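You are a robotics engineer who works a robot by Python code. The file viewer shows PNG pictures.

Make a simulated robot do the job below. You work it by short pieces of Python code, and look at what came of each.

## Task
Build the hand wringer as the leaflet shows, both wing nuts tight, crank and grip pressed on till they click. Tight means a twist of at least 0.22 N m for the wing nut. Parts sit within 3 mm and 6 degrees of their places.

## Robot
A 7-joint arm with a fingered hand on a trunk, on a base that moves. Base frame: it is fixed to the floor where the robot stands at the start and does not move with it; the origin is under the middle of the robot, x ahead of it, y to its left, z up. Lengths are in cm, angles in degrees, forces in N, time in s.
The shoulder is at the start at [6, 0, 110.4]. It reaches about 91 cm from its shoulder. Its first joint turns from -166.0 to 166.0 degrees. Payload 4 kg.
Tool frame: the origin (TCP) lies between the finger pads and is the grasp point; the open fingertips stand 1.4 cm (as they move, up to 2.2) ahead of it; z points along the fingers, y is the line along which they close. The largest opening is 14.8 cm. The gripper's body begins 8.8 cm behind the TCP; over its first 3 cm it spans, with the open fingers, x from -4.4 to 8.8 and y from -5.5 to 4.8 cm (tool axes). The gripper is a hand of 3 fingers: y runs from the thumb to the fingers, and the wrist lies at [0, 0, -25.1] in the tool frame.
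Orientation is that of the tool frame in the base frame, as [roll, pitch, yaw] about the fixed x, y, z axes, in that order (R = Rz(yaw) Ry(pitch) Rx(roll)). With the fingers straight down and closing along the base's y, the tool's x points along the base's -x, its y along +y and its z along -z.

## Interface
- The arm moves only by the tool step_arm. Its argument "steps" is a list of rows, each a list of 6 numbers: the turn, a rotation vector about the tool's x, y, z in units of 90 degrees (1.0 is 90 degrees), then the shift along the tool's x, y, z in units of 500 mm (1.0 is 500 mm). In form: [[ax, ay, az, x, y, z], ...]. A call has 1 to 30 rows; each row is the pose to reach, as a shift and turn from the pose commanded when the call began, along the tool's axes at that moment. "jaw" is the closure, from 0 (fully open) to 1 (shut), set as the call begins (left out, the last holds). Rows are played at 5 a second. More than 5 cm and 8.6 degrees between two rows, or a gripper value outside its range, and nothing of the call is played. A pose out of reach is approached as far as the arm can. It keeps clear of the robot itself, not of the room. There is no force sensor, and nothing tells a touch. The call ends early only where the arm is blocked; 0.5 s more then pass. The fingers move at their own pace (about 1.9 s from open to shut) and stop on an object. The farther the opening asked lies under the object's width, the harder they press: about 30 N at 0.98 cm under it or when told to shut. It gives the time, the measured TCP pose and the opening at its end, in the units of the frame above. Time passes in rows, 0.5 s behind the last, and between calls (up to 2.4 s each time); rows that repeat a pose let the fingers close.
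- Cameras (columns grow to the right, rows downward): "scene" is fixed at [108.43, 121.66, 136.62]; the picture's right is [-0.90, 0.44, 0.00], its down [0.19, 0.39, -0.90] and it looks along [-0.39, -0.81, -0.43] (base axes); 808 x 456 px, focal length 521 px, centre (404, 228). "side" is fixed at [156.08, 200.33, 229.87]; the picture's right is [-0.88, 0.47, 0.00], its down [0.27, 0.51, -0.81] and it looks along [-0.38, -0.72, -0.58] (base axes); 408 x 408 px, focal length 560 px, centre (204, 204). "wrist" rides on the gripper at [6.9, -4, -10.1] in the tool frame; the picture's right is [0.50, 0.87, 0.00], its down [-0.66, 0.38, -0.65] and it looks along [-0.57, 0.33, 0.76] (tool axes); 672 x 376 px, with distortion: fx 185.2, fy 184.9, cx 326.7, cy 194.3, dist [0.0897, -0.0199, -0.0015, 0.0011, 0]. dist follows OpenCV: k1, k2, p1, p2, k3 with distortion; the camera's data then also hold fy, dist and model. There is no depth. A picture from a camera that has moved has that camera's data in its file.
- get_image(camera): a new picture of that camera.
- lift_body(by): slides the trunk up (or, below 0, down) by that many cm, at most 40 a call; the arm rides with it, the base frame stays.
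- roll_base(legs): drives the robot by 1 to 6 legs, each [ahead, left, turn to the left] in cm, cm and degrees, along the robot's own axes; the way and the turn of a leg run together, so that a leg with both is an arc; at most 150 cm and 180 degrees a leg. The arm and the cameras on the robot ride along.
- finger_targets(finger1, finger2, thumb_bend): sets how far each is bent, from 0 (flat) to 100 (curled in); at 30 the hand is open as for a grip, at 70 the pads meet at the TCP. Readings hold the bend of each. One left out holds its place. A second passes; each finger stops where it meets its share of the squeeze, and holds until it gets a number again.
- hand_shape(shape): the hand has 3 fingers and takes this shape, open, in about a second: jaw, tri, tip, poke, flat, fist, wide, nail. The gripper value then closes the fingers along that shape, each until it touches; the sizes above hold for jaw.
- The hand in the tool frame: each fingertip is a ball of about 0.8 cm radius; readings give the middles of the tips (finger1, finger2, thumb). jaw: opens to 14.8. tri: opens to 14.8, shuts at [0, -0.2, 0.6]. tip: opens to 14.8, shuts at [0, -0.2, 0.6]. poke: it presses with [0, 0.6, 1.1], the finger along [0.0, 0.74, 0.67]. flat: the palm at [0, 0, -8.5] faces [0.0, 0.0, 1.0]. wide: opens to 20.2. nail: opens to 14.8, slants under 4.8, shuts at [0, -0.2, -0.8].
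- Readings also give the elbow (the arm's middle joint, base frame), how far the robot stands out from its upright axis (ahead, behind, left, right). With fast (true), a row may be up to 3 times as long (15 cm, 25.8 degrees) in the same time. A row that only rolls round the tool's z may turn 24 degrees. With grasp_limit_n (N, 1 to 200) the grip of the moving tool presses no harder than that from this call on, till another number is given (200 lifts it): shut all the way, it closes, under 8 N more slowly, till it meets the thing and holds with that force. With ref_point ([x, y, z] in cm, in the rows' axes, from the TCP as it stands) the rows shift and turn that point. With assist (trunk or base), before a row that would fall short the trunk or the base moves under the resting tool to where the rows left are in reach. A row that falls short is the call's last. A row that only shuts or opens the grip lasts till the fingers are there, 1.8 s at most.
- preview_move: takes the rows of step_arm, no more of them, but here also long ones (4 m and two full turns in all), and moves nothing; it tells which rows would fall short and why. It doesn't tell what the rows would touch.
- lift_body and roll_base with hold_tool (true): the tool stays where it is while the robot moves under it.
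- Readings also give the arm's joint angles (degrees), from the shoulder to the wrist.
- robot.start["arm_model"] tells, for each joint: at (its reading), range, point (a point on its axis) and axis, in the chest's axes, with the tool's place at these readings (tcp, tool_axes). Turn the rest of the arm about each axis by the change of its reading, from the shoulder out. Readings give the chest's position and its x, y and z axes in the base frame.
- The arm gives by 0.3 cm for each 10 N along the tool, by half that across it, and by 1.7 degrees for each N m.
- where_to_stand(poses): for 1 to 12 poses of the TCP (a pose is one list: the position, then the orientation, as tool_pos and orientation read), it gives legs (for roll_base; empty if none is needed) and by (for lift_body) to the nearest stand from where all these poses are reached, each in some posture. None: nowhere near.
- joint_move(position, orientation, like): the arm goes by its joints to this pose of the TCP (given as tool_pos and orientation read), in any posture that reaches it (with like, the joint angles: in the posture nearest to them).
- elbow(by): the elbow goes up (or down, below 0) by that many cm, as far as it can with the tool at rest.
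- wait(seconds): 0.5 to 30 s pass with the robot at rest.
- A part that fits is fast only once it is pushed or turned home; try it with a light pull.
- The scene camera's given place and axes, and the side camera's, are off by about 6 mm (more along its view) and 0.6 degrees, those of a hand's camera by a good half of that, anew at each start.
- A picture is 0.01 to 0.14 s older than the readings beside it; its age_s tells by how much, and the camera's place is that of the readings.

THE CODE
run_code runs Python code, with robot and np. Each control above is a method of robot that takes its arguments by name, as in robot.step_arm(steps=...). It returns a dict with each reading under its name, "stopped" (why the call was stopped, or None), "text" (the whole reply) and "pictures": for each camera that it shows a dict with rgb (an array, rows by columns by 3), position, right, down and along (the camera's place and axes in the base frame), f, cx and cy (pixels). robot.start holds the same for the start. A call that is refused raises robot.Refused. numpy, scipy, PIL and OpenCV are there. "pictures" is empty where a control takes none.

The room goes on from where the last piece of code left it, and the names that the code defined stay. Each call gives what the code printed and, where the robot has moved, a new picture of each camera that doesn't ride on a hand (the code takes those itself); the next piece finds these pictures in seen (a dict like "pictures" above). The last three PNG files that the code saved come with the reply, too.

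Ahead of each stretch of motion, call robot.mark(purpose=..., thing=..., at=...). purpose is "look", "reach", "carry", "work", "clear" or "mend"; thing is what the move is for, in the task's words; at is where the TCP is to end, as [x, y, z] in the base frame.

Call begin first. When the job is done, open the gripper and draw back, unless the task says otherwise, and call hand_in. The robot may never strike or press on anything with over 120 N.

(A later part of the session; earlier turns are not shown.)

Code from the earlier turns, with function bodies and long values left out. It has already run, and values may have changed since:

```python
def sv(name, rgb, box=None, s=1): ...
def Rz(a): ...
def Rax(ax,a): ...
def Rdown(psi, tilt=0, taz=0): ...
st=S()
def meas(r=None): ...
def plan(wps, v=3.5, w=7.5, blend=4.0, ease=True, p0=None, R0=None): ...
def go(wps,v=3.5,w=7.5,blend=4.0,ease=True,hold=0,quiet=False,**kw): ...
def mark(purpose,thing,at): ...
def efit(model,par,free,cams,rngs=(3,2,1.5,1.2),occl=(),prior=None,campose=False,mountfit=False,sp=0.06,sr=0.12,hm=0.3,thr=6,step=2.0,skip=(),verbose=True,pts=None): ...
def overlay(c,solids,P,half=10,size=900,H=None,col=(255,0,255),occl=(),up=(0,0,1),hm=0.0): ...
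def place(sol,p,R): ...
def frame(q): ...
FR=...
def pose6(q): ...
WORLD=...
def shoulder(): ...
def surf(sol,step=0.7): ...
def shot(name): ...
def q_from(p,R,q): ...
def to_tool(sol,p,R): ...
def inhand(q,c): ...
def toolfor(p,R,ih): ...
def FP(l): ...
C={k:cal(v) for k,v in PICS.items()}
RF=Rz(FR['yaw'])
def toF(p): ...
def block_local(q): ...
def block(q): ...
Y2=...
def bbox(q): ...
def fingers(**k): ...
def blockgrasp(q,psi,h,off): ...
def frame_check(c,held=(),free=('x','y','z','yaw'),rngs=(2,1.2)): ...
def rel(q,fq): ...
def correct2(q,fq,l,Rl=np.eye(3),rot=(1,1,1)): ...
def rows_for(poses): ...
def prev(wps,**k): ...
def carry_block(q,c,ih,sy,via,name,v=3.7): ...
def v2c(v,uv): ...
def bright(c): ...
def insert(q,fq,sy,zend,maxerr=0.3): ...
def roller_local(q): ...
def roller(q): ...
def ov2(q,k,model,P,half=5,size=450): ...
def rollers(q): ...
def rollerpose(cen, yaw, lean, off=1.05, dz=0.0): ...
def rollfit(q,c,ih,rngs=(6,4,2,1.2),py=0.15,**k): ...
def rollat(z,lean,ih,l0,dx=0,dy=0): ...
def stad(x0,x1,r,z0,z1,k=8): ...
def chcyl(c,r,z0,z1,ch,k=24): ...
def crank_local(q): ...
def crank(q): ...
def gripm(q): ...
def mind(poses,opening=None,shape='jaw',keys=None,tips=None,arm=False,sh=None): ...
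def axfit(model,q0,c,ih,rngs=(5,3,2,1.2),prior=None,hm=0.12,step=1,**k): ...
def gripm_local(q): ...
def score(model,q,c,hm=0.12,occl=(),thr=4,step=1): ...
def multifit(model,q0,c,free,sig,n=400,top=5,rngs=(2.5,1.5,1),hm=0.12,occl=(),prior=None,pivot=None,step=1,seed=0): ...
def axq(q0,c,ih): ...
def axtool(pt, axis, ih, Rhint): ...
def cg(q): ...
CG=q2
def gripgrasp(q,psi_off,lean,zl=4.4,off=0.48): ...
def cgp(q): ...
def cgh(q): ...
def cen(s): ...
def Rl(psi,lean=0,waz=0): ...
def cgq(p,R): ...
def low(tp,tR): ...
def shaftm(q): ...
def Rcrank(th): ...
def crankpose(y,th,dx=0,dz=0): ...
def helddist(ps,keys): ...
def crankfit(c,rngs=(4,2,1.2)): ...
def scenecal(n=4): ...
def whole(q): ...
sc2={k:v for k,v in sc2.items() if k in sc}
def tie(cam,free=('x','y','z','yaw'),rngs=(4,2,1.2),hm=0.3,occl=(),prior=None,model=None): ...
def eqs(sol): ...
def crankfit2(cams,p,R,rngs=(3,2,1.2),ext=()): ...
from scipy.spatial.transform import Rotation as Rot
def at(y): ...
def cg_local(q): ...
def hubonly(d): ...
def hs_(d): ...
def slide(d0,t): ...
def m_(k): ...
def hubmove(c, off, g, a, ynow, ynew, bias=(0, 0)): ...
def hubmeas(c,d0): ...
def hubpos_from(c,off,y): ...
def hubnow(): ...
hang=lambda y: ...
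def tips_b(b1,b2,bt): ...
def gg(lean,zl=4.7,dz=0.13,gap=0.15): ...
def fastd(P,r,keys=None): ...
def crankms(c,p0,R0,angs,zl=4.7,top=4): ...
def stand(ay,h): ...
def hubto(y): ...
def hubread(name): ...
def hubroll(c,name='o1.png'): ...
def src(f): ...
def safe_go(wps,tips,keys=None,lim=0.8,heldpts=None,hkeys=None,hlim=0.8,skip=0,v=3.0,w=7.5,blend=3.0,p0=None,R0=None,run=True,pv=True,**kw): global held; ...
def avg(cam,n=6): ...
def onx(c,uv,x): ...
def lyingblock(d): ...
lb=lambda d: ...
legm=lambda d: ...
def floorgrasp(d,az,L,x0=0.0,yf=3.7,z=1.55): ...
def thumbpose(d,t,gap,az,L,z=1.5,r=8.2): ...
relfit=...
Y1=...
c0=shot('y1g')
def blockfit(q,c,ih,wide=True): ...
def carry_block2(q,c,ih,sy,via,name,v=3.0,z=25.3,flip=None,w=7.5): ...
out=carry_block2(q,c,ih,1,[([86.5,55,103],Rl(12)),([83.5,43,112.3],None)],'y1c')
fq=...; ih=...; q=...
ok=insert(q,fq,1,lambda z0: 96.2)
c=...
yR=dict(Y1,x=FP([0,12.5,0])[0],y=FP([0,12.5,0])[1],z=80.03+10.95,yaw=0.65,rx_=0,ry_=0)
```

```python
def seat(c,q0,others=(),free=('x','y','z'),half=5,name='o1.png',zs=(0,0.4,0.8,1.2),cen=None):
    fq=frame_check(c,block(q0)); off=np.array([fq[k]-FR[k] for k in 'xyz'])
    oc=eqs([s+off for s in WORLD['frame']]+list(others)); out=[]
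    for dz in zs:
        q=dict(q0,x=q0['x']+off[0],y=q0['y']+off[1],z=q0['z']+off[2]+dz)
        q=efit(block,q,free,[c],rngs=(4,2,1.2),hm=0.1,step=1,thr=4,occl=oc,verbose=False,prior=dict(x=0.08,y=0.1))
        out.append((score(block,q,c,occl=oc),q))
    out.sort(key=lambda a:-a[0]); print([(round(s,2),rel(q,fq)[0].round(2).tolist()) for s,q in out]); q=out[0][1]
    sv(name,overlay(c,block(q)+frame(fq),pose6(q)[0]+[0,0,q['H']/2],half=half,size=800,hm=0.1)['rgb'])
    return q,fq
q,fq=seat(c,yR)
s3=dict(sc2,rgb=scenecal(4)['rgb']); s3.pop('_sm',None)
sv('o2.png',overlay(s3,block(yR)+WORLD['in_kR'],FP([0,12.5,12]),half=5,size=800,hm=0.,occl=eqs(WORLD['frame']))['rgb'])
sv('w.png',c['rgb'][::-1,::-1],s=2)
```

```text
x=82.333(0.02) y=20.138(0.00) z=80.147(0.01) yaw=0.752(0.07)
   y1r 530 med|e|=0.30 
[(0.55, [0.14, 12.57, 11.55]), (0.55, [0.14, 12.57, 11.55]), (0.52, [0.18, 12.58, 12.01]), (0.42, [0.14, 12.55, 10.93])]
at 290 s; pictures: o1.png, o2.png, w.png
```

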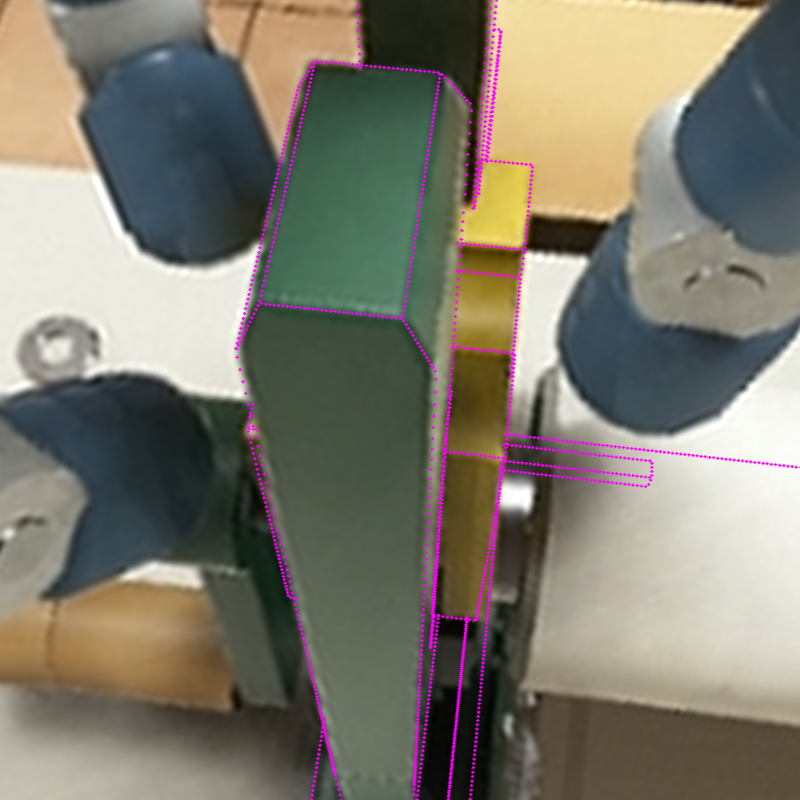

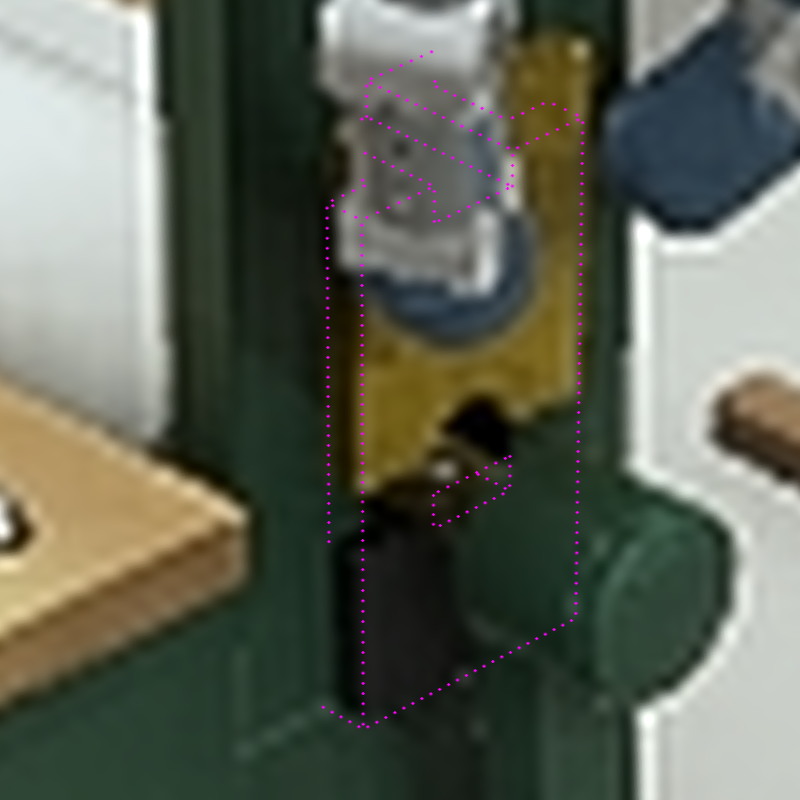

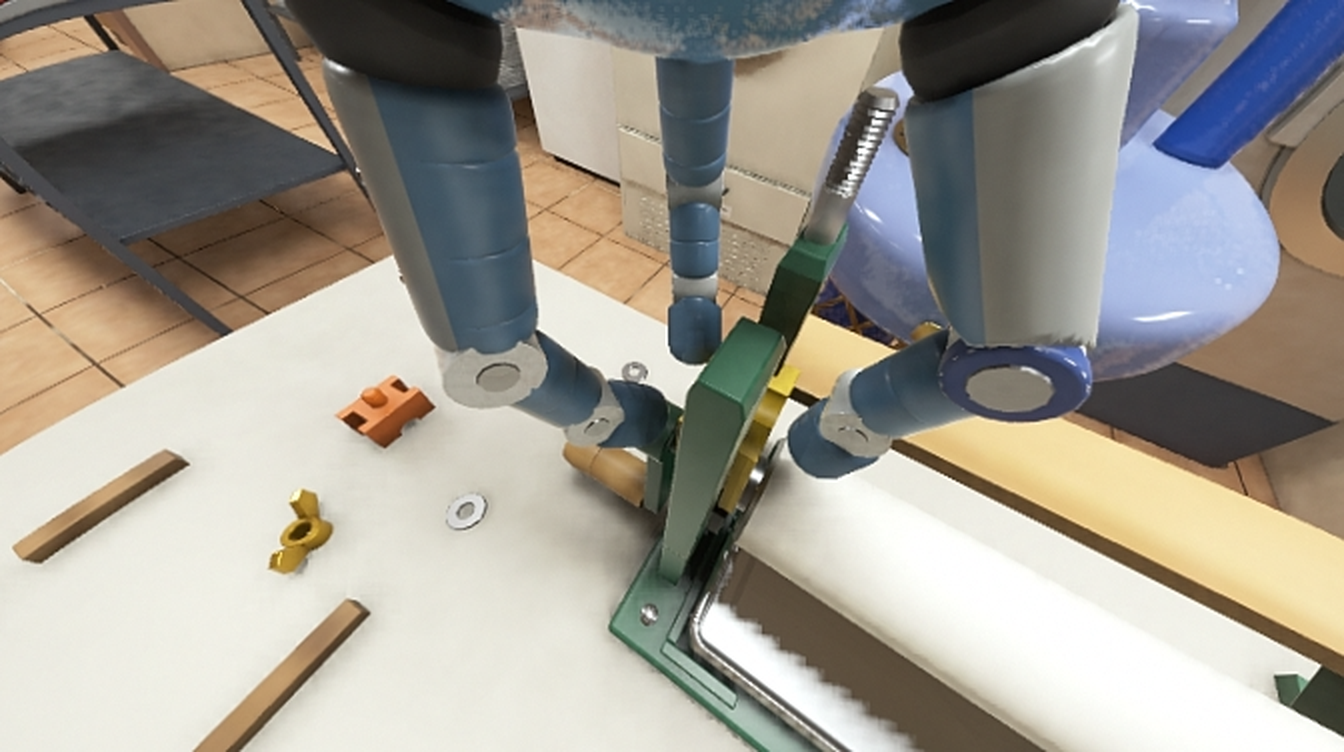

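```python
WORLD['in_yR']=block(dict(yR,z=yR['z']+0.95))
print([np.round(s,1).tolist() for s in WORLD['leaflet']])
print(Y2)
def bgl(q,psi,h,off,Lx,Ly):
    # lean Lx about the pinch axis toward the block's +x, Ly toward the fingers
    R0=Rdown(psi); Rb=Rz(psi); R=Rb@Rax((0,1,0),Lx)@Rax((1,0,0),-Ly)@Rdown(0)
    return np.array([q['x'],q['y'],q['z']+h])+R[:,1]*off-0.65*R[:,2],R
tb=tips_b(64,64,52)
for Lx in (15,20,25):
  for Ly in (0,5):
    pg,Rg=bgl(Y2,Y2['yaw'],3.55,1.45,Lx,Ly); w=pg-25.1*Rg[:,2]
    ihh=(Rg.T@(pose6(Y2)[0]-pg),Rg.T@pose6(Y2)[1])
    zs=[]
    for z in (11,11.5,12,12.5,13,14):
        zs.append(mind([toolfor(FP([0,-12.5,z]),RF,ihh)],tips=tb,keys=['frame','in_white','board'])[0])
    print(Lx,Ly,w.round(1),np.linalg.norm(w-shoulder()).round(1),[mind([(pg,Rg),(pg+[0,0,3],Rg)],tips=tb,keys=[k],arm=True)[::2] for k in('leaflet','yel2','frame')],zs)
```

```text
[[[66.3, 14.0, 80.0], [66.9, -28.5, 80.0], [52.0, 13.8, 106.9], [52.5, -28.5, 106.9], [65.7, 14.0, 80.0], [66.3, -28.5, 80.0], [51.4, 13.8, 106.6], [51.9, -28.5, 106.6]], [[47.0, -27.0, 80.0], [47.0, -27.0, 80.4], [47.0, 13.2, 80.0], [47.0, 13.2, 80.4], [66.0, -27.0, 80.0], [66.0, -27.0, 80.4], [66.0, 13.2, 80.0], [66.0, 13.2, 80.4]], [[49.0, 6.0, 80.0], [49.0, 6.0, 98.0], [49.0, 7.0, 80.0], [49.0, 7.0, 98.0], [66.0, 6.0, 80.0], [66.0, 6.0, 98.0], [66.0, 7.0, 80.0], [66.0, 7.0, 98.0]]]
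{'L': 1.89, 'W': 1.28, 'cw': 0.68, 'wl': 1.18, 'g': 0.67, 'z': 80.0, 'kind': 'y', 'H': 4.82, 'x': np.float64(49.729593383135295), 'y': np.float64(17.787416932313345), 'yaw': np.float64(-2.4938889754179066)}
15 0 [ 56.5  18.9 108.4] 62.3 [(0.84, 'palm'), (0.28, 'f1distal'), (13.31, 'arm')] [0.39, 0.83, 0.96, 0.96, 0.96, 0.96]
15 5 [ 56.5  21.2 108.2] 62.1 [(1.42, 'palm'), (0.28, 'f1distal'), (12.61, 'arm')] [0.19, 0.63, 0.96, 0.96, 0.96, 0.96]
20 0 [ 58.6  18.9 107.7] 60.3 [(0.77, 'palm'), (0.28, 'f1distal'), (13.73, 'arm')] [0.25, 0.69, 0.96, 0.96, 0.96, 0.96]
20 5 [ 58.6  21.1 107.5] 60.0 [(1.18, 'palm'), (0.28, 'f1distal'), (13.37, 'arm')] [0.04, 0.48, 0.94, 0.96, 0.96, 0.96]
25 0 [ 60.7  18.8 106.9] 58.3 [(0.26, 'palm'), (0.28, 'f1distal'), (13.28, 'arm')] [0.1, 0.54, 0.96, 0.96, 0.96, 0.96]
25 5 [ 60.7  21.  106.7] 58.0 [(1.13, 'palm'), (0.28, 'f1distal'), (13.2, 'arm')] [-0.11, 0.33, 0.8, 0.96, 0.96, 0.96]
at 290 s; pictures: none, as the robot has not moved
```

```python
pg,Rg=bgl(Y2,Y2['yaw'],3.55,1.45,17,5)
pre=pg+np.array([0.3,0.4,3.3])
wps=[(st.p+np.array([-1,0,2.5]),None),(np.array([72,33,99.]),None),(np.array([55,26,92.]),Rg),(pre,Rg)]
mark('reach','second yellow block',pg)
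if safe_go(wps,tb,lim=0.7,v=3.2,blend=3):
    c=shot('y2'); sv('w.png',c['rgb'][::-1,::-1],s=2)
    Y2=multifit(block,Y2,c,('x','y','yaw'),(0.15,0.15,2),n=100,hm=0.15); WORLD['yel2']=block(Y2)
    sv('o1.png',overlay(c,block(Y2),np.array([Y2['x'],Y2['y'],82.4]),half=5,size=700,hm=0.1)['rgb'])
```

```text
14 rows; hand (0.52, 'in_yR', 'thumbdistal') held None
NOT RUN
at 290 s; pictures: none, as the robot has not moved
```

```python
ps=plan(wps,v=3.2,blend=3); print(mind(ps,tips=tb,keys=[k for k in WORLD if k!='in_yR'],arm=True))
if safe_go(wps,tb,keys=[k for k in WORLD if k!='in_yR'],lim=0.7,v=3.2,blend=3):
    c=shot('y2'); sv('w.png',c['rgb'][::-1,::-1],s=2)
    Y2=multifit(block,Y2,c,('x','y','yaw'),(0.15,0.15,2),n=100,hm=0.15); WORLD['yel2']=block(Y2)
    sv('o1.png',overlay(c,block(Y2),np.array([Y2['x'],Y2['y'],82.4]),half=5,size=700,hm=0.1)['rgb'])
```

```text
(0.97, 'frame', 'f2distal')
14 rows; hand (0.97, 'frame', 'f2distal') held None
every row is in reach
t=293.4 T-pos [50.47 19.46 87.38] err [ 0.22 -0.22  0.03] rot err [-0.3 -0.3  0.5] open 3.86 bend [64.0, 64.0, 52.0] J [6.0, 61.2, 21.3, 60.3, -20.9, 44.4, 106.1] stopped: None
scores [0.49, 0.49, 0.49, 0.49, 0.49] x=49.79 y=17.72 yaw=-2.23
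at 293 s; pictures: scene, side, w.png, o1.png
```

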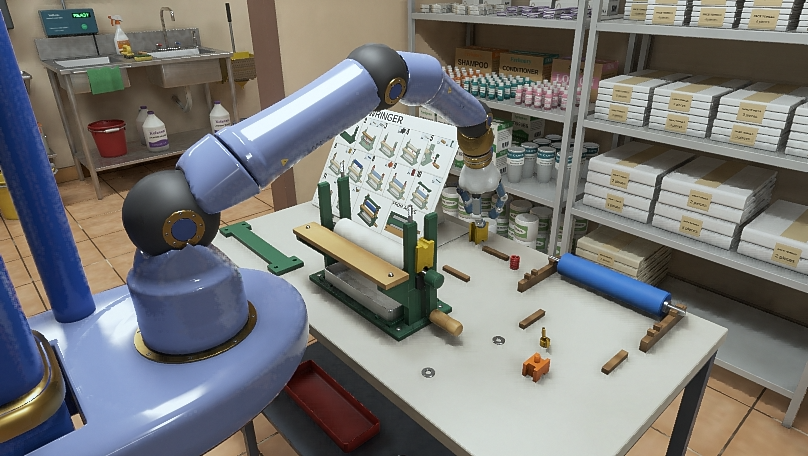

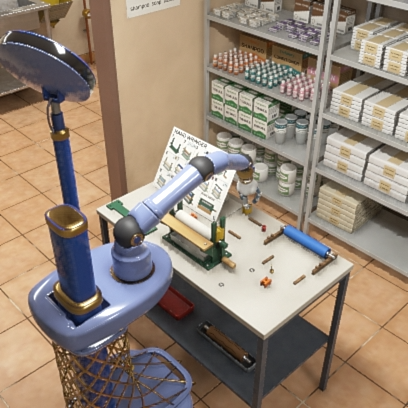

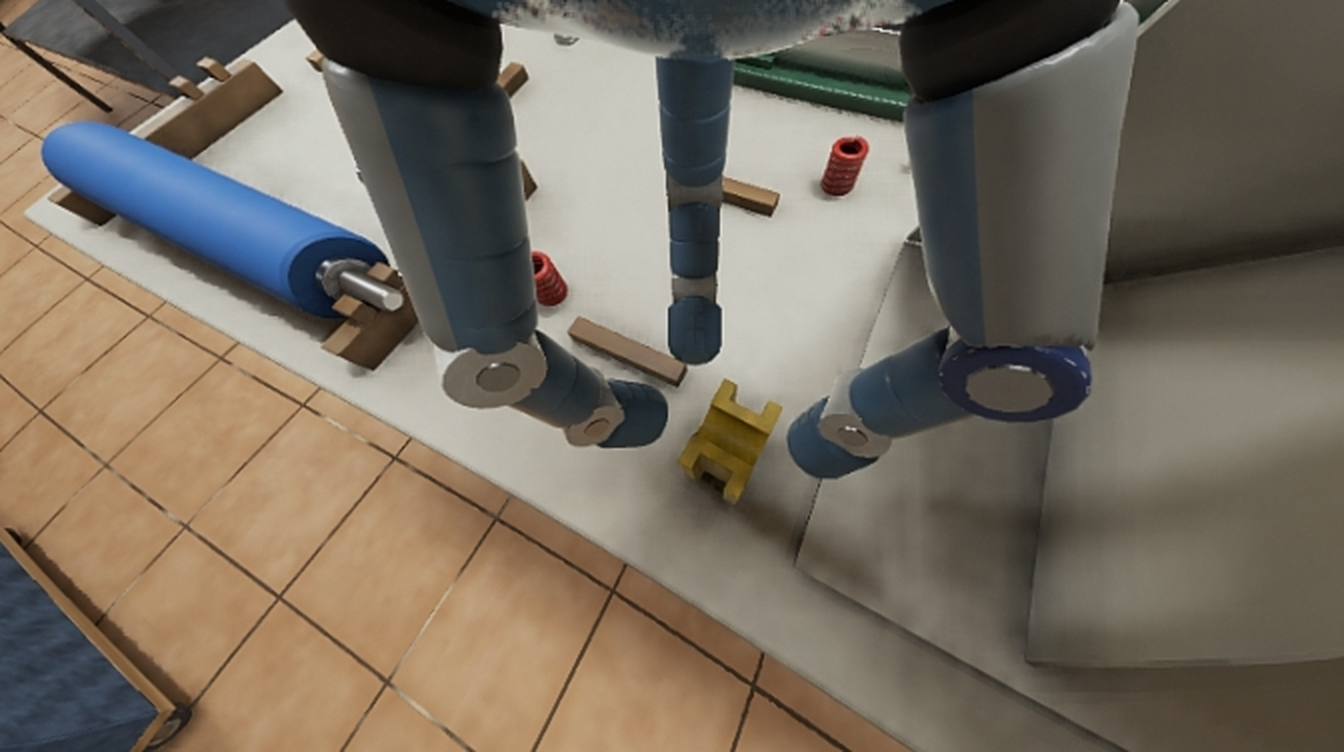

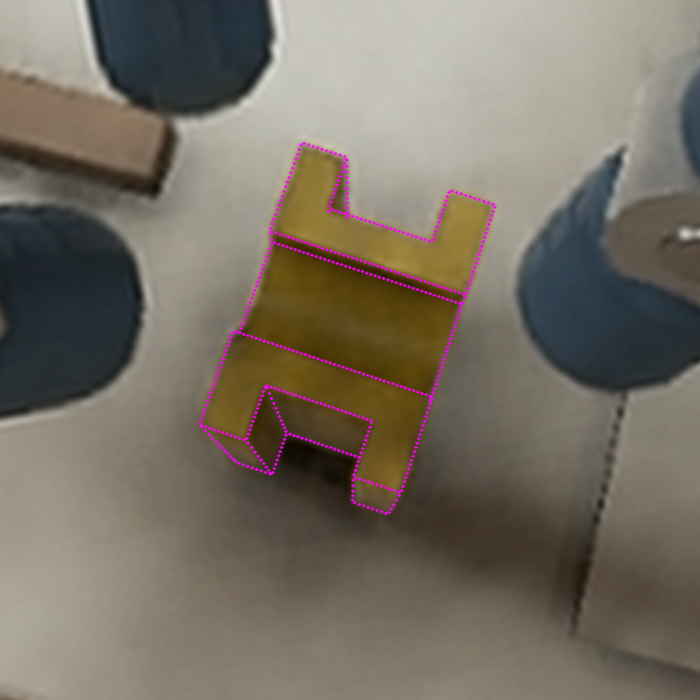

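```python
pg,Rg=bgl(Y2,Y2['yaw'],3.5,1.55,17,5)
e=meas()[0]-st.p; e[2]=0
go([(pg-0.7*e,Rg)],v=1.4)
fingers(finger1=70,finger2=70,thumb_bend=66)
r=robot.wait(seconds=0.5); st.last=r; print(r['fingertips'])
c0=shot('y2g'); ih=inhand(Y2,c0)
mark('carry','second yellow block',FP([0,-12.5,16.2]))
WORLD.pop('yel2')
go([(st.p+np.array([0.6,2.0,3.]),None)],v=1.4)
c=shot('y2l'); q,ih=blockfit(Y2,c,ih); print(st.last['fingertips'])
sv('o1.png',overlay(c,block(q),pose6(q)[0]+[0,0,2.5],half=5,size=800,hm=0.1)['rgb'])
```

```text
t=294.4 T-pos [49.97 19.39 84.22] err [ 0.12 -0.08  0.23] rot err [-0.3 -0.3  0.1] open 3.86 bend [64.0, 64.0, 52.0] J [5.1, 65.2, 20.2, 58.0, -20.9, 42.4, 105.9] stopped: None
t=295.7 T-pos [49.99 19.39 84.26] err [ 0.14 -0.07  0.27] rot err [-0.4 -0.3  0. ] open 2.24 bend [68.0, 68.0, 61.0] J [5.1, 65.2, 20.2, 58.2, -20.9, 42.3, 105.9] stopped: None
[[0.79, 0.59, 0.73], [-0.83, 0.56, 0.72], [-0.02, -3.0, 0.88]]
[[0.78, 0.46, 0.67], [-0.77, 0.44, 0.71], [0.02, -3.18, 1.04]]
t=297.2 T-pos [50.56 21.31 87.06] err [ 0.11 -0.16  0.07] rot err [-0.3 -0.3  0.1] open 2.24 bend [69.0, 69.0, 61.0] J [7.7, 61.0, 20.9, 61.3, -20.0, 43.4, 104.1] stopped: None
0.63 {'x': -0.02, 'y': 0.18, 'z': 0.15, 'a': 2.97, 'b': 0.01, 'g': -0.2}
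0.62 {'x': -0.02, 'y': 0.17, 'z': 0.16, 'a': 2.44, 'b': 0.14, 'g': -0.27}
0.62 {'x': -0.02, 'y': 0.17, 'z': 0.16, 'a': 2.4, 'b': 0.13, 'g': -0.28}
x=-0.025(0.01) y=0.172(0.01) z=0.158(0.04) a=2.370(0.51) b=0.181(0.38) g=-0.253(0.20)
   y2l 401 med|e|=0.18 
in hand [-1.04 -0.96  4.15] [-172.    16.4 -178.2]
[[0.77, 0.41, 0.7], [-0.77, 0.44, 0.71], [0.02, -3.18, 1.04]]
at 297 s; pictures: scene, side, o1.png
```

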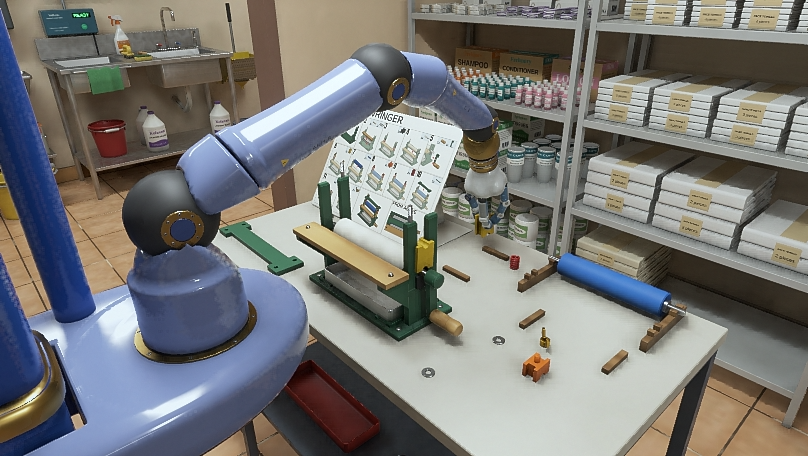

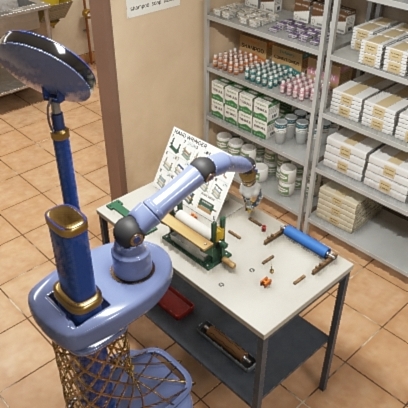

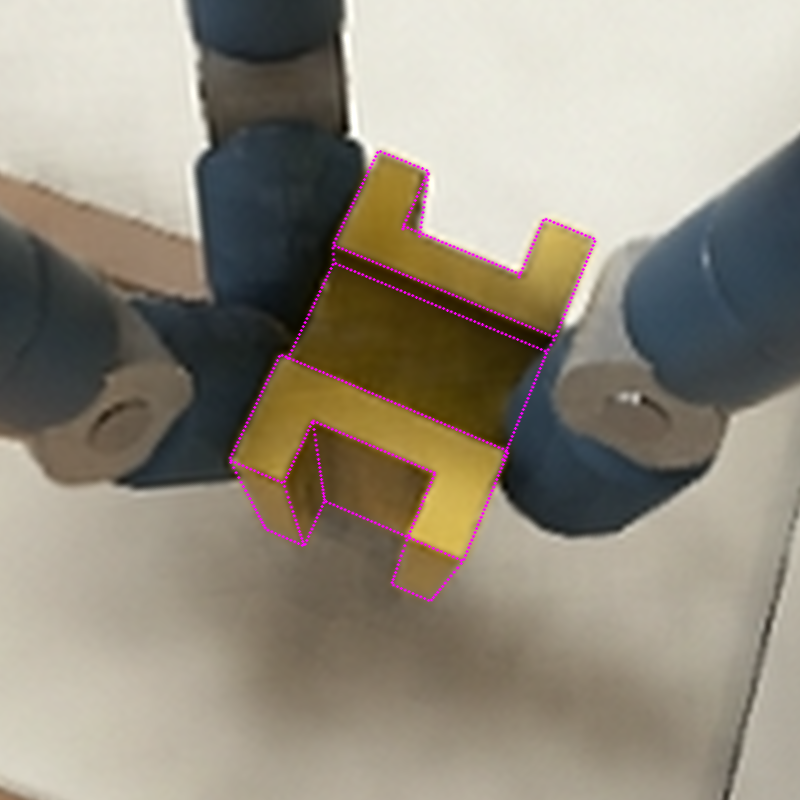

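```python
out=carry_block2(q,c,ih,-1,[([57,26,94],None),([72,21,110],None)],'y2c',v=3.2)
if out:
    q,c,ih,fq=out
    print([mind([toolfor(FP([0,-12.5,z]),RF,ih)],tips=np.array(st.last['fingertips']),keys=['frame','in_white','board']) for z in (11.5,12,12.5)])
```

```text
18 rows; hand (3.23, 'leaflet', 'thumbprox') held (1.33, 'frame', 17)
every row is in reach
t=301.2 T-pos [ 82.75   9.07 109.65] err [0.06 0.04 0.21] rot err [-0.3  0.1  0.3] open 2.21 bend [69.0, 69.0, 61.0] J [28.1, -7.9, 49.2, 120.6, 10.4, 46.6, 104.1] stopped: None
[[0.77, 0.41, 0.7], [-0.97, 0.37, 0.74], [0.02, -3.18, 1.04]]
0.67 {'x': -0.01, 'y': -0.01, 'z': 0.0, 'a': -0.3, 'b': -0.15, 'g': -0.23}
0.67 {'x': -0.01, 'y': -0.01, 'z': -0.0, 'a': -0.27, 'b': -0.17, 'g': -0.25}
0.67 {'x': -0.01, 'y': -0.01, 'z': -0.0, 'a': -0.27, 'b': -0.17, 'g': -0.25}
x=-0.006(0.01) y=-0.011(0.01) z=-0.004(0.03) a=-0.200(0.31) b=-0.156(0.28) g=-0.219(0.21)
   y2c 417 med|e|=0.17 
in hand [-1.04 -0.98  4.15] [-172.1   16.6 -178. ]
x=82.376(0.01) y=19.944(0.03) z=80.053(0.04) yaw=0.582(0.07)
   y2c 250 med|e|=0.21 
(array([  0.16 , -12.436,  25.487]), array([-0.443, -0.104,  0.199]))
[(0.38, 'frame', 'f2distal'), (0.38, 'frame', 'f2distal'), (0.38, 'frame', 'f2distal')]
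at 301 s; pictures: scene, side, a.png
```

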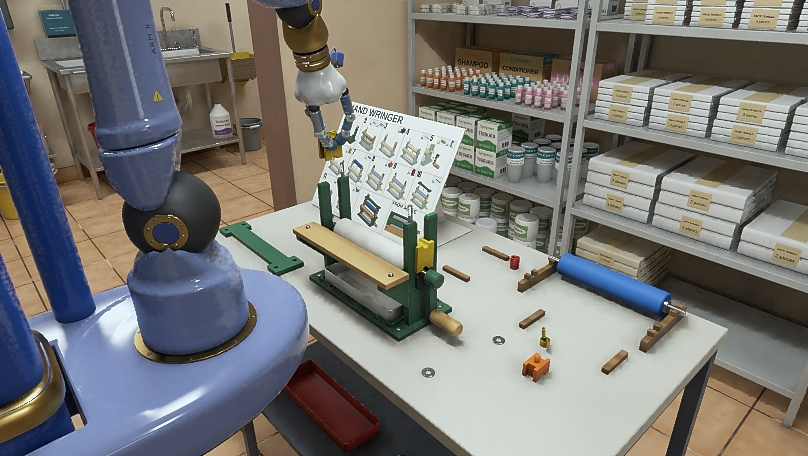

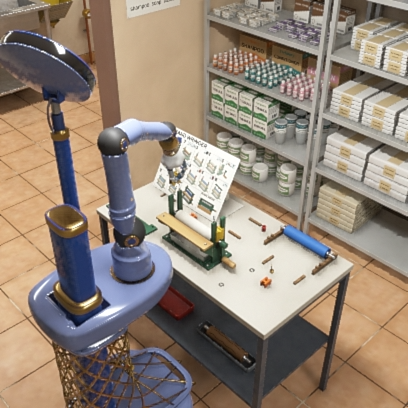

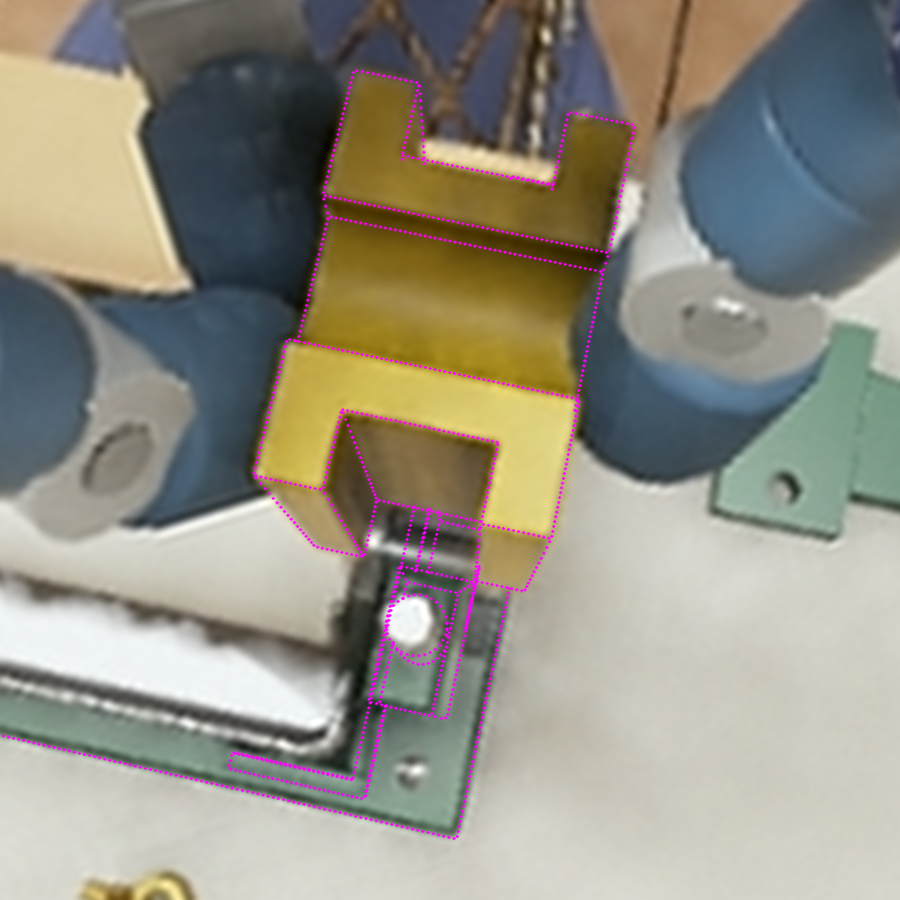

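```python
ok=insert(q,fq,-1,lambda z0: z0+11.8)
yL=dict(yR,x=FP([0,-12.5,0])[0],y=FP([0,-12.5,0])[1])
if ok:
    fingers(finger1=64,finger2=64,thumb_bend=52)
    r=robot.wait(seconds=0.5); st.last=r
c=shot('y2r'); sv('w.png',c['rgb'][::-1,::-1],s=2)
q,fq=seat(c,yL,others=WORLD['in_white'])
```

```text
t=303.2 T-pos [ 82.77   8.97 103.87] err [0.22 0.03 0.1 ] rot err [-0.6 -0.1  0.1] open 2.25 bend [69.0, 69.0, 61.0] J [27.8, -0.5, 53.0, 126.8, 1.2, 35.3, 113.2] stopped: None
[[0.77, 0.41, 0.7], [-0.68, 0.53, 0.6], [0.02, -3.18, 1.04]]
t=305.3 T-pos [82.84  9.1  95.96] err [0.3  0.16 0.19] rot err [-0.5 -0.2  0.2] open 2.23 bend [69.0, 69.0, 61.0] J [17.2, 12.6, 46.0, 133.1, -25.9, 21.6, 138.3] stopped: None
[[0.77, 0.41, 0.7], [-0.64, 0.51, 0.57], [0.02, -3.18, 1.04]]
t=306.4 T-pos [82.83  9.06 95.98] err [0.29 0.12 0.21] rot err [-0.5 -0.2  0.3] open 3.94 bend [64.0, 64.0, 52.0] J [17.2, 12.6, 46.1, 133.1, -25.8, 21.7, 138.2] stopped: None
[[1.58, 0.9, 0.65], [-1.53, 0.91, 0.62], [0.02, -4.32, 0.73]]
x=82.424(0.00) y=20.049(0.01) z=80.023(0.02) yaw=0.624(0.02)
   y2r 639 med|e|=0.20 
[(0.65, [0.01, -12.51, 10.92]), (0.65, [0.01, -12.51, 10.92]), (0.43, [-0.05, -12.49, 11.61]), (0.31, [-0.12, -12.46, 12.26])]
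at 307 s; pictures: scene, side, w.png, o1.png
```

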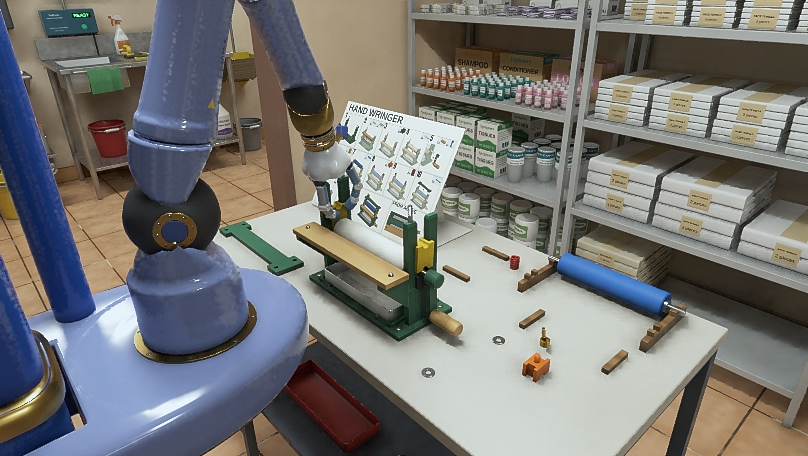

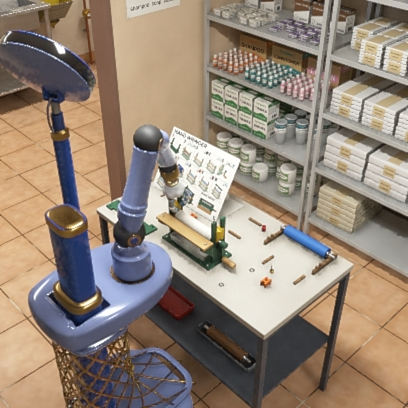

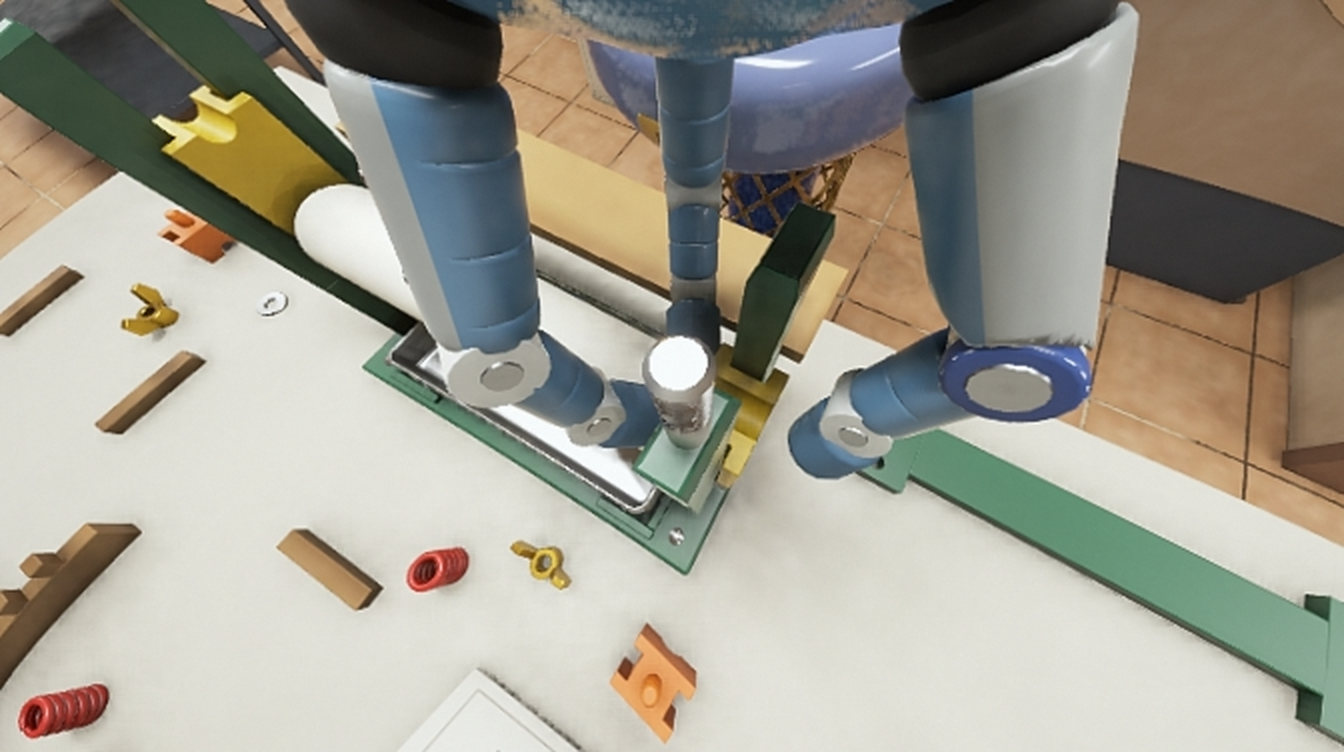

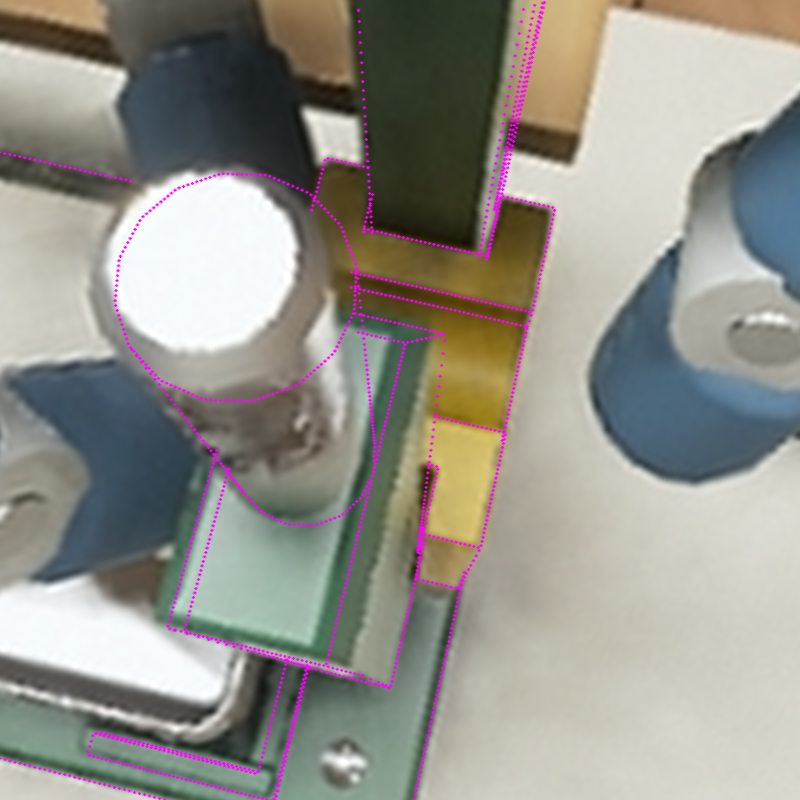

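```python
WORLD['in_yL']=block(yL)
tb=np.array(st.last['fingertips']); R0=Rl(0.65)
thumb=FP([0,2.0,10.93+2.4+0.8]); ptouch=thumb-R0@tb[2]
wps=[(st.p+np.array([-1.5,0,2.6]),None),(np.array([76,10.5,100.]),Rl(0,6,0)),(np.array([77.5,20,99.5]),R0),(ptouch+[0,0,2.2],R0),(ptouch+[0,0,0.6],R0)]
ps=plan(wps,v=2.6,blend=2); print([mind([q_],tips=tb,keys=['frame'])[0] for q_ in ps])
mark('mend','right yellow block, shift the white roller so that it seats',ptouch)
if safe_go(wps,tb,lim=0.4,v=2.6,blend=2):
    c=shot('d0')
    e=meas()[0]-st.p
    go([(ptouch-e+[0,0,-0.22],R0)],v=0.4,ease=False)
    go([(st.p-RF[:,1]*0.55,None)],v=0.3,ease=False)
    c=shot('d1'); sv('w.png',c['rgb'][::-1,::-1],s=2); print(st.last['fingertips'])
    q,fq=seat(c,yR,others=WORLD['in_white'])
```

```text
[0.81, 1.02, 1.02, 1.89, 1.64, 2.45, 4.26, 6.04, 5.16, 3.04, 2.14, 2.14]
12 rows; hand (0.11, 'in_yL', 'f2distal') held None
NOT RUN
at 307 s; pictures: none, as the robot has not moved
```

```python
wps[0]=(st.p+np.array([-0.2,0.35,2.8]),None)
if safe_go(wps,tb,lim=0.3,v=2.6,blend=1.2):
    c=shot('d0')
    e=meas()[0]-st.p
    go([(ptouch-e+[0,0,-0.22],R0)],v=0.4,ease=False)
    go([(st.p-RF[:,1]*0.55,None)],v=0.3,ease=False)
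    c=shot('d1'); sv('w.png',c['rgb'][::-1,::-1],s=2); print(st.last['fingertips'])
    q,fq=seat(c,yR,others=WORLD['in_white'])
```

```text
13 rows; hand (0.26, 'in_yL', 'f2distal') held None
NOT RUN
at 307 s; pictures: none, as the robot has not moved
```

```python
ps=plan(wps,v=2.6,blend=1.2); print(mind([(st.p,st.R)],tips=tb,keys=['in_yL']),[mind([q_],tips=tb,keys=['in_yL'])[0] for q_ in ps[:5]])
if safe_go(wps,tb,keys=[k for k in WORLD if k!='in_yL'],lim=0.4,v=2.6,blend=1.2):
    c=shot('d0')
    e=meas()[0]-st.p
    go([(ptouch-e+[0,0,-0.22],R0)],v=0.4,ease=False)
    go([(st.p-RF[:,1]*0.55,None)],v=0.3,ease=False)
    c=shot('d1'); sv('w.png',c['rgb'][::-1,::-1],s=2); print(st.last['fingertips'])
    q,fq=seat(c,yR,others=WORLD['in_white'])
```

```text
(0.1, 'in_yL', 'f2distal') [0.26, 1.58, 2.4, 3.94, 4.83]
13 rows; hand (0.33, 'frame', 'thumbdistal') held None
NOT RUN
at 307 s; pictures: none, as the robot has not moved
```

```python
wps[1]=(np.array([75.8,9.2,100.]),Rl(0,6,0))
if safe_go(wps,tb,keys=[k for k in WORLD if k!='in_yL'],lim=0.5,v=2.6,blend=1.2):
    c=shot('d0')
    e=meas()[0]-st.p
    go([(ptouch-e+[0,0,-0.22],R0)],v=0.4,ease=False)
    go([(st.p-RF[:,1]*0.55,None)],v=0.3,ease=False)
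    c=shot('d1'); sv('w.png',c['rgb'][::-1,::-1],s=2); print(st.last['fingertips'])
    q,fq=seat(c,yR,others=WORLD['in_white'])
```

```text
13 rows; hand (0.56, 'in_white', 'thumbdistal') held None
every row is in reach
t=309.9 T-pos [82.42 26.18 95.42] err [ 0.03 -0.    0.06] rot err [-0.3 -0.2  0.1] open 3.88 bend [64.0, 64.0, 52.0] J [39.9, 18.7, 44.6, 124.1, -18.4, 44.0, 105.8] stopped: None
t=310.9 T-pos [82.4  26.13 94.65] err [ 0.04 -0.06  0.17] rot err [-0.6 -0.1  0.1] open 3.84 bend [64.0, 64.0, 52.0] J [40.5, 20.3, 45.6, 124.5, -20.6, 43.0, 107.8] stopped: None
t=311.8 T-pos [82.35 25.62 94.83] err [-0.02 -0.02  0.35] rot err [-0.5 -0.2  0.1] open 3.78 bend [64.0, 64.0, 53.0] J [39.7, 20.1, 45.6, 124.5, -20.5, 43.1, 108.6] stopped: None
[[1.7, 0.86, 0.61], [-1.53, 0.91, 0.62], [-0.03, -4.09, 0.59]]
x=82.304(0.01) y=20.024(0.01) z=80.063(0.02) yaw=0.659(0.06)
   d1 328 med|e|=0.21 
[(0.53, [-0.05, 12.52, 11.89]), (0.39, [-0.02, 12.54, 12.36]), (0.29, [-0.03, 12.53, 11.32]), (0.28, [-0.02, 12.53, 11.32])]
at 312 s; pictures: scene, side, w.png, o1.png
```

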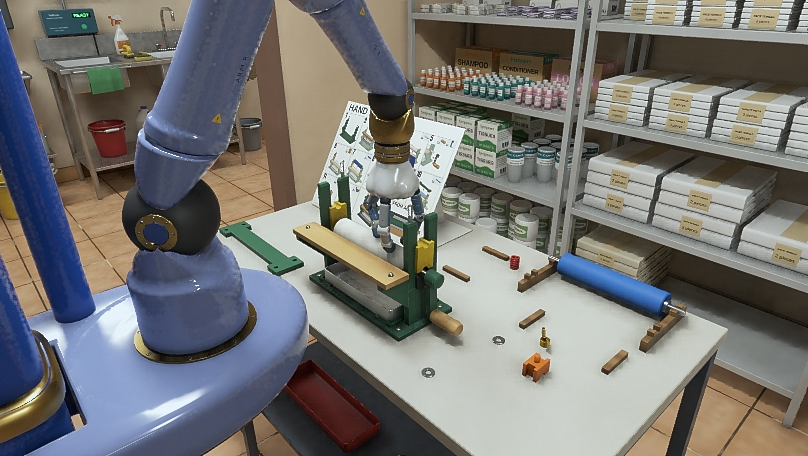

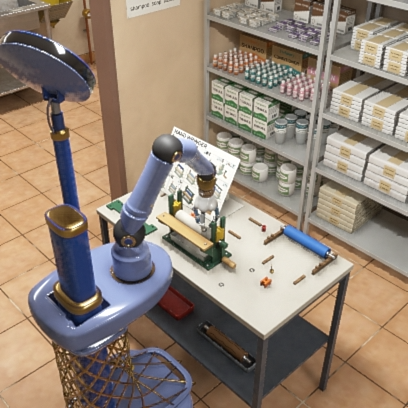

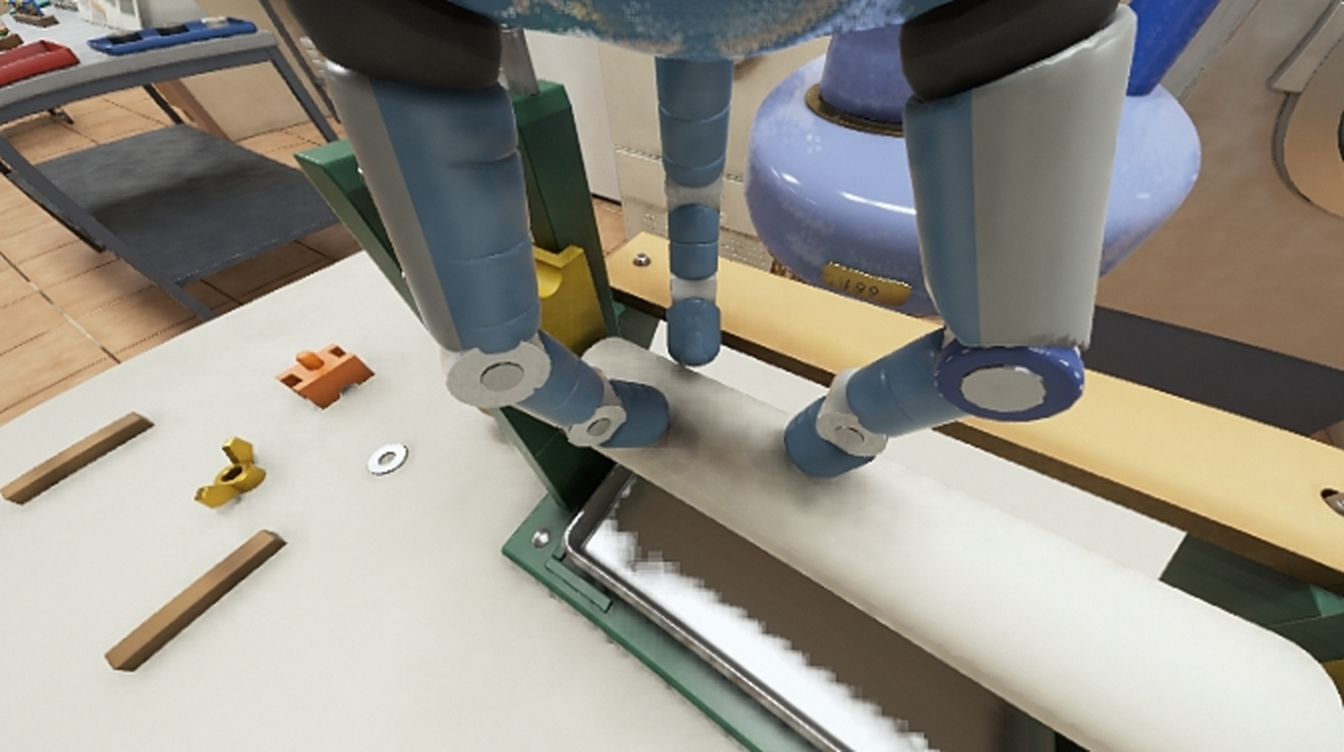

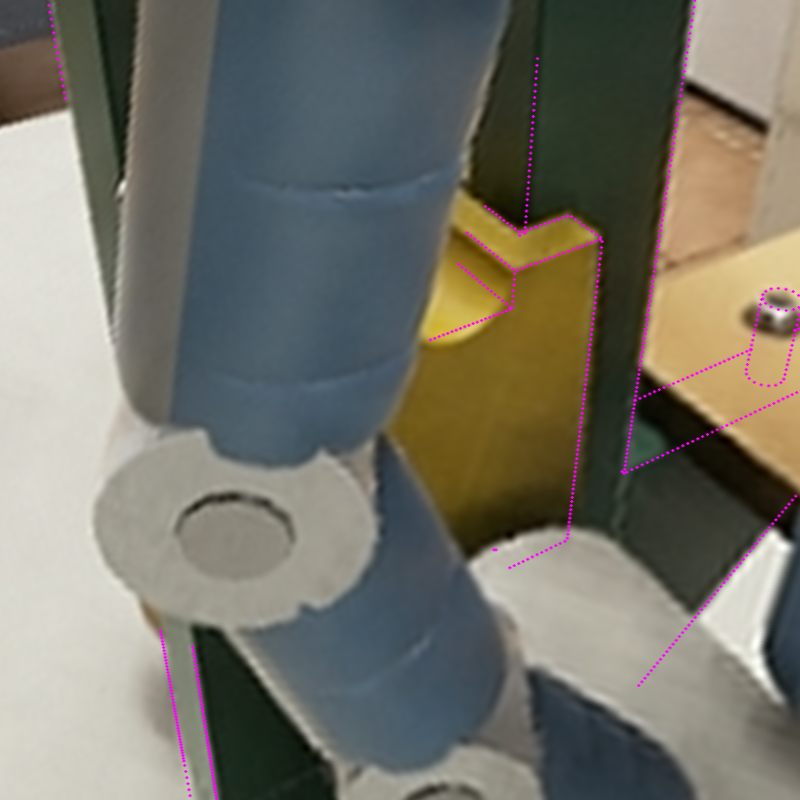

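```python
def scn(n=6):
    s=dict(sc2,rgb=scenecal(n)['rgb']); s.pop('_sm',None); return s
s4=scn()
def crank_y(s):
    m=lambda d: place(cg_local(CG),FP(np.array([0,d['y'],10.93])),Rcrank(d['th']))
    d=efit(m,dict(y=14.6,th=90.),('y','th'),[s],rngs=(2,1.5,1),hm=0,step=0.7,thr=5,prior=dict(th=10)); return d,m
d3,m=crank_y(s3); d4,m=crank_y(s4)
sv('o1.png',np.hstack([overlay(s_,m(d_),FP([0,15,9]),half=8,size=700,hm=0.)['rgb'] for s_,d_ in((s3,d3),(s4,d4))]))
```

```text
y=14.661(0.03) th=86.037(0.25)
   None 285 med|e|=0.23 
y=14.666(0.03) th=85.723(0.25)
   None 303 med|e|=0.31
at 312 s; pictures: o1.png
```

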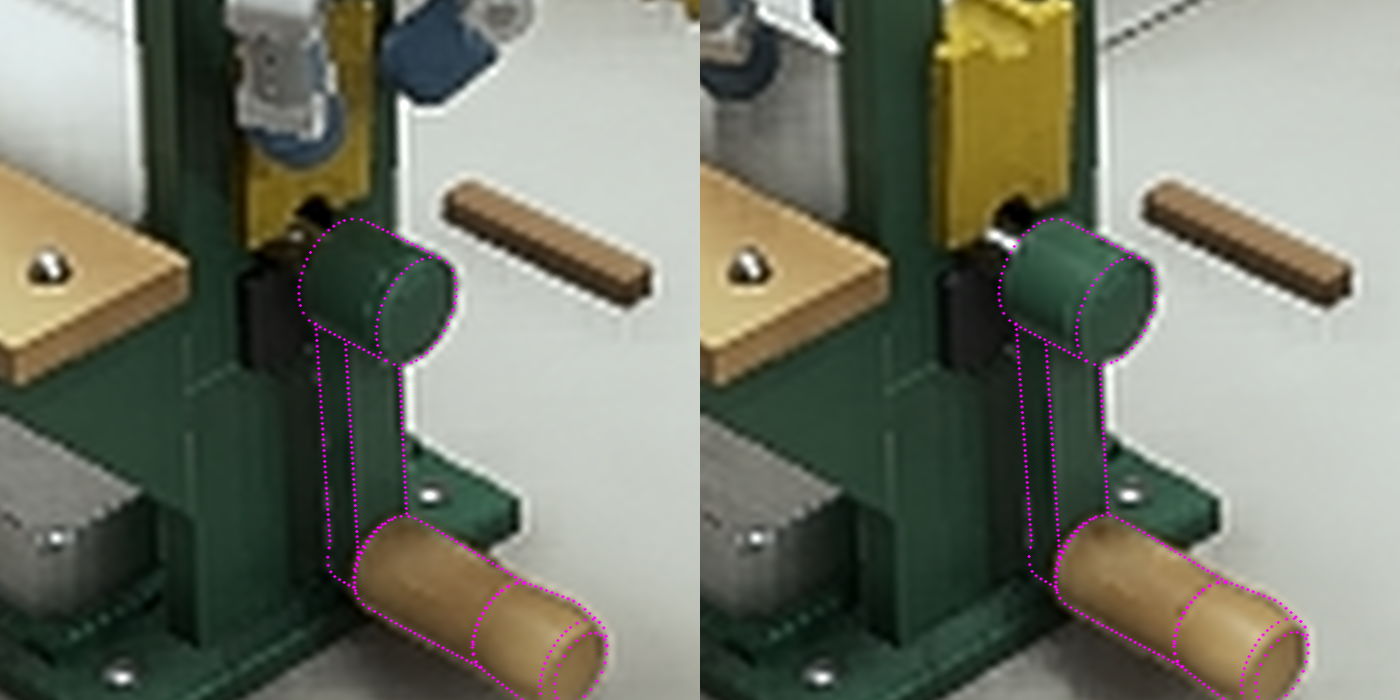

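```python
go([(st.p-RF[:,1]*0.6+np.array([0,0,0.05]),None)],v=0.3,ease=False)
c=shot('d2'); print(st.last['fingertips'])
s4=scn(); d4,m=crank_y(s4)
q,fq=seat(c,yR,others=WORLD['in_white'],zs=(0,0.5,0.95))
sv('o2.png',overlay(s4,m(d4)+block(yR),FP([0,14,11]),half=8,size=700,hm=0.,occl=eqs(WORLD['frame']))['rgb'])
```

```text
t=312.7 T-pos [82.42 25.04 94.67] err [ 0.05 -0.    0.14] rot err [-0.3 -0.1  0.1] open 3.81 bend [64.0, 64.0, 52.0] J [38.5, 20.1, 45.6, 124.5, -20.6, 43.1, 109.8] stopped: None
[[1.7, 0.86, 0.61], [-1.53, 0.91, 0.62], [-0.03, -4.09, 0.59]]
y=14.667(0.03) th=85.703(0.25)
   None 301 med|e|=0.32 
x=82.302(0.01) y=19.995(0.02) z=79.941(0.02) yaw=0.663(0.07)
   d2 344 med|e|=0.28 
[(0.57, [-0.02, 12.52, 11.94]), (0.35, [-0.01, 12.52, 11.47]), (0.35, [-0.01, 12.52, 11.47])]
at 313 s; pictures: scene, side, o1.png, o2.png
```

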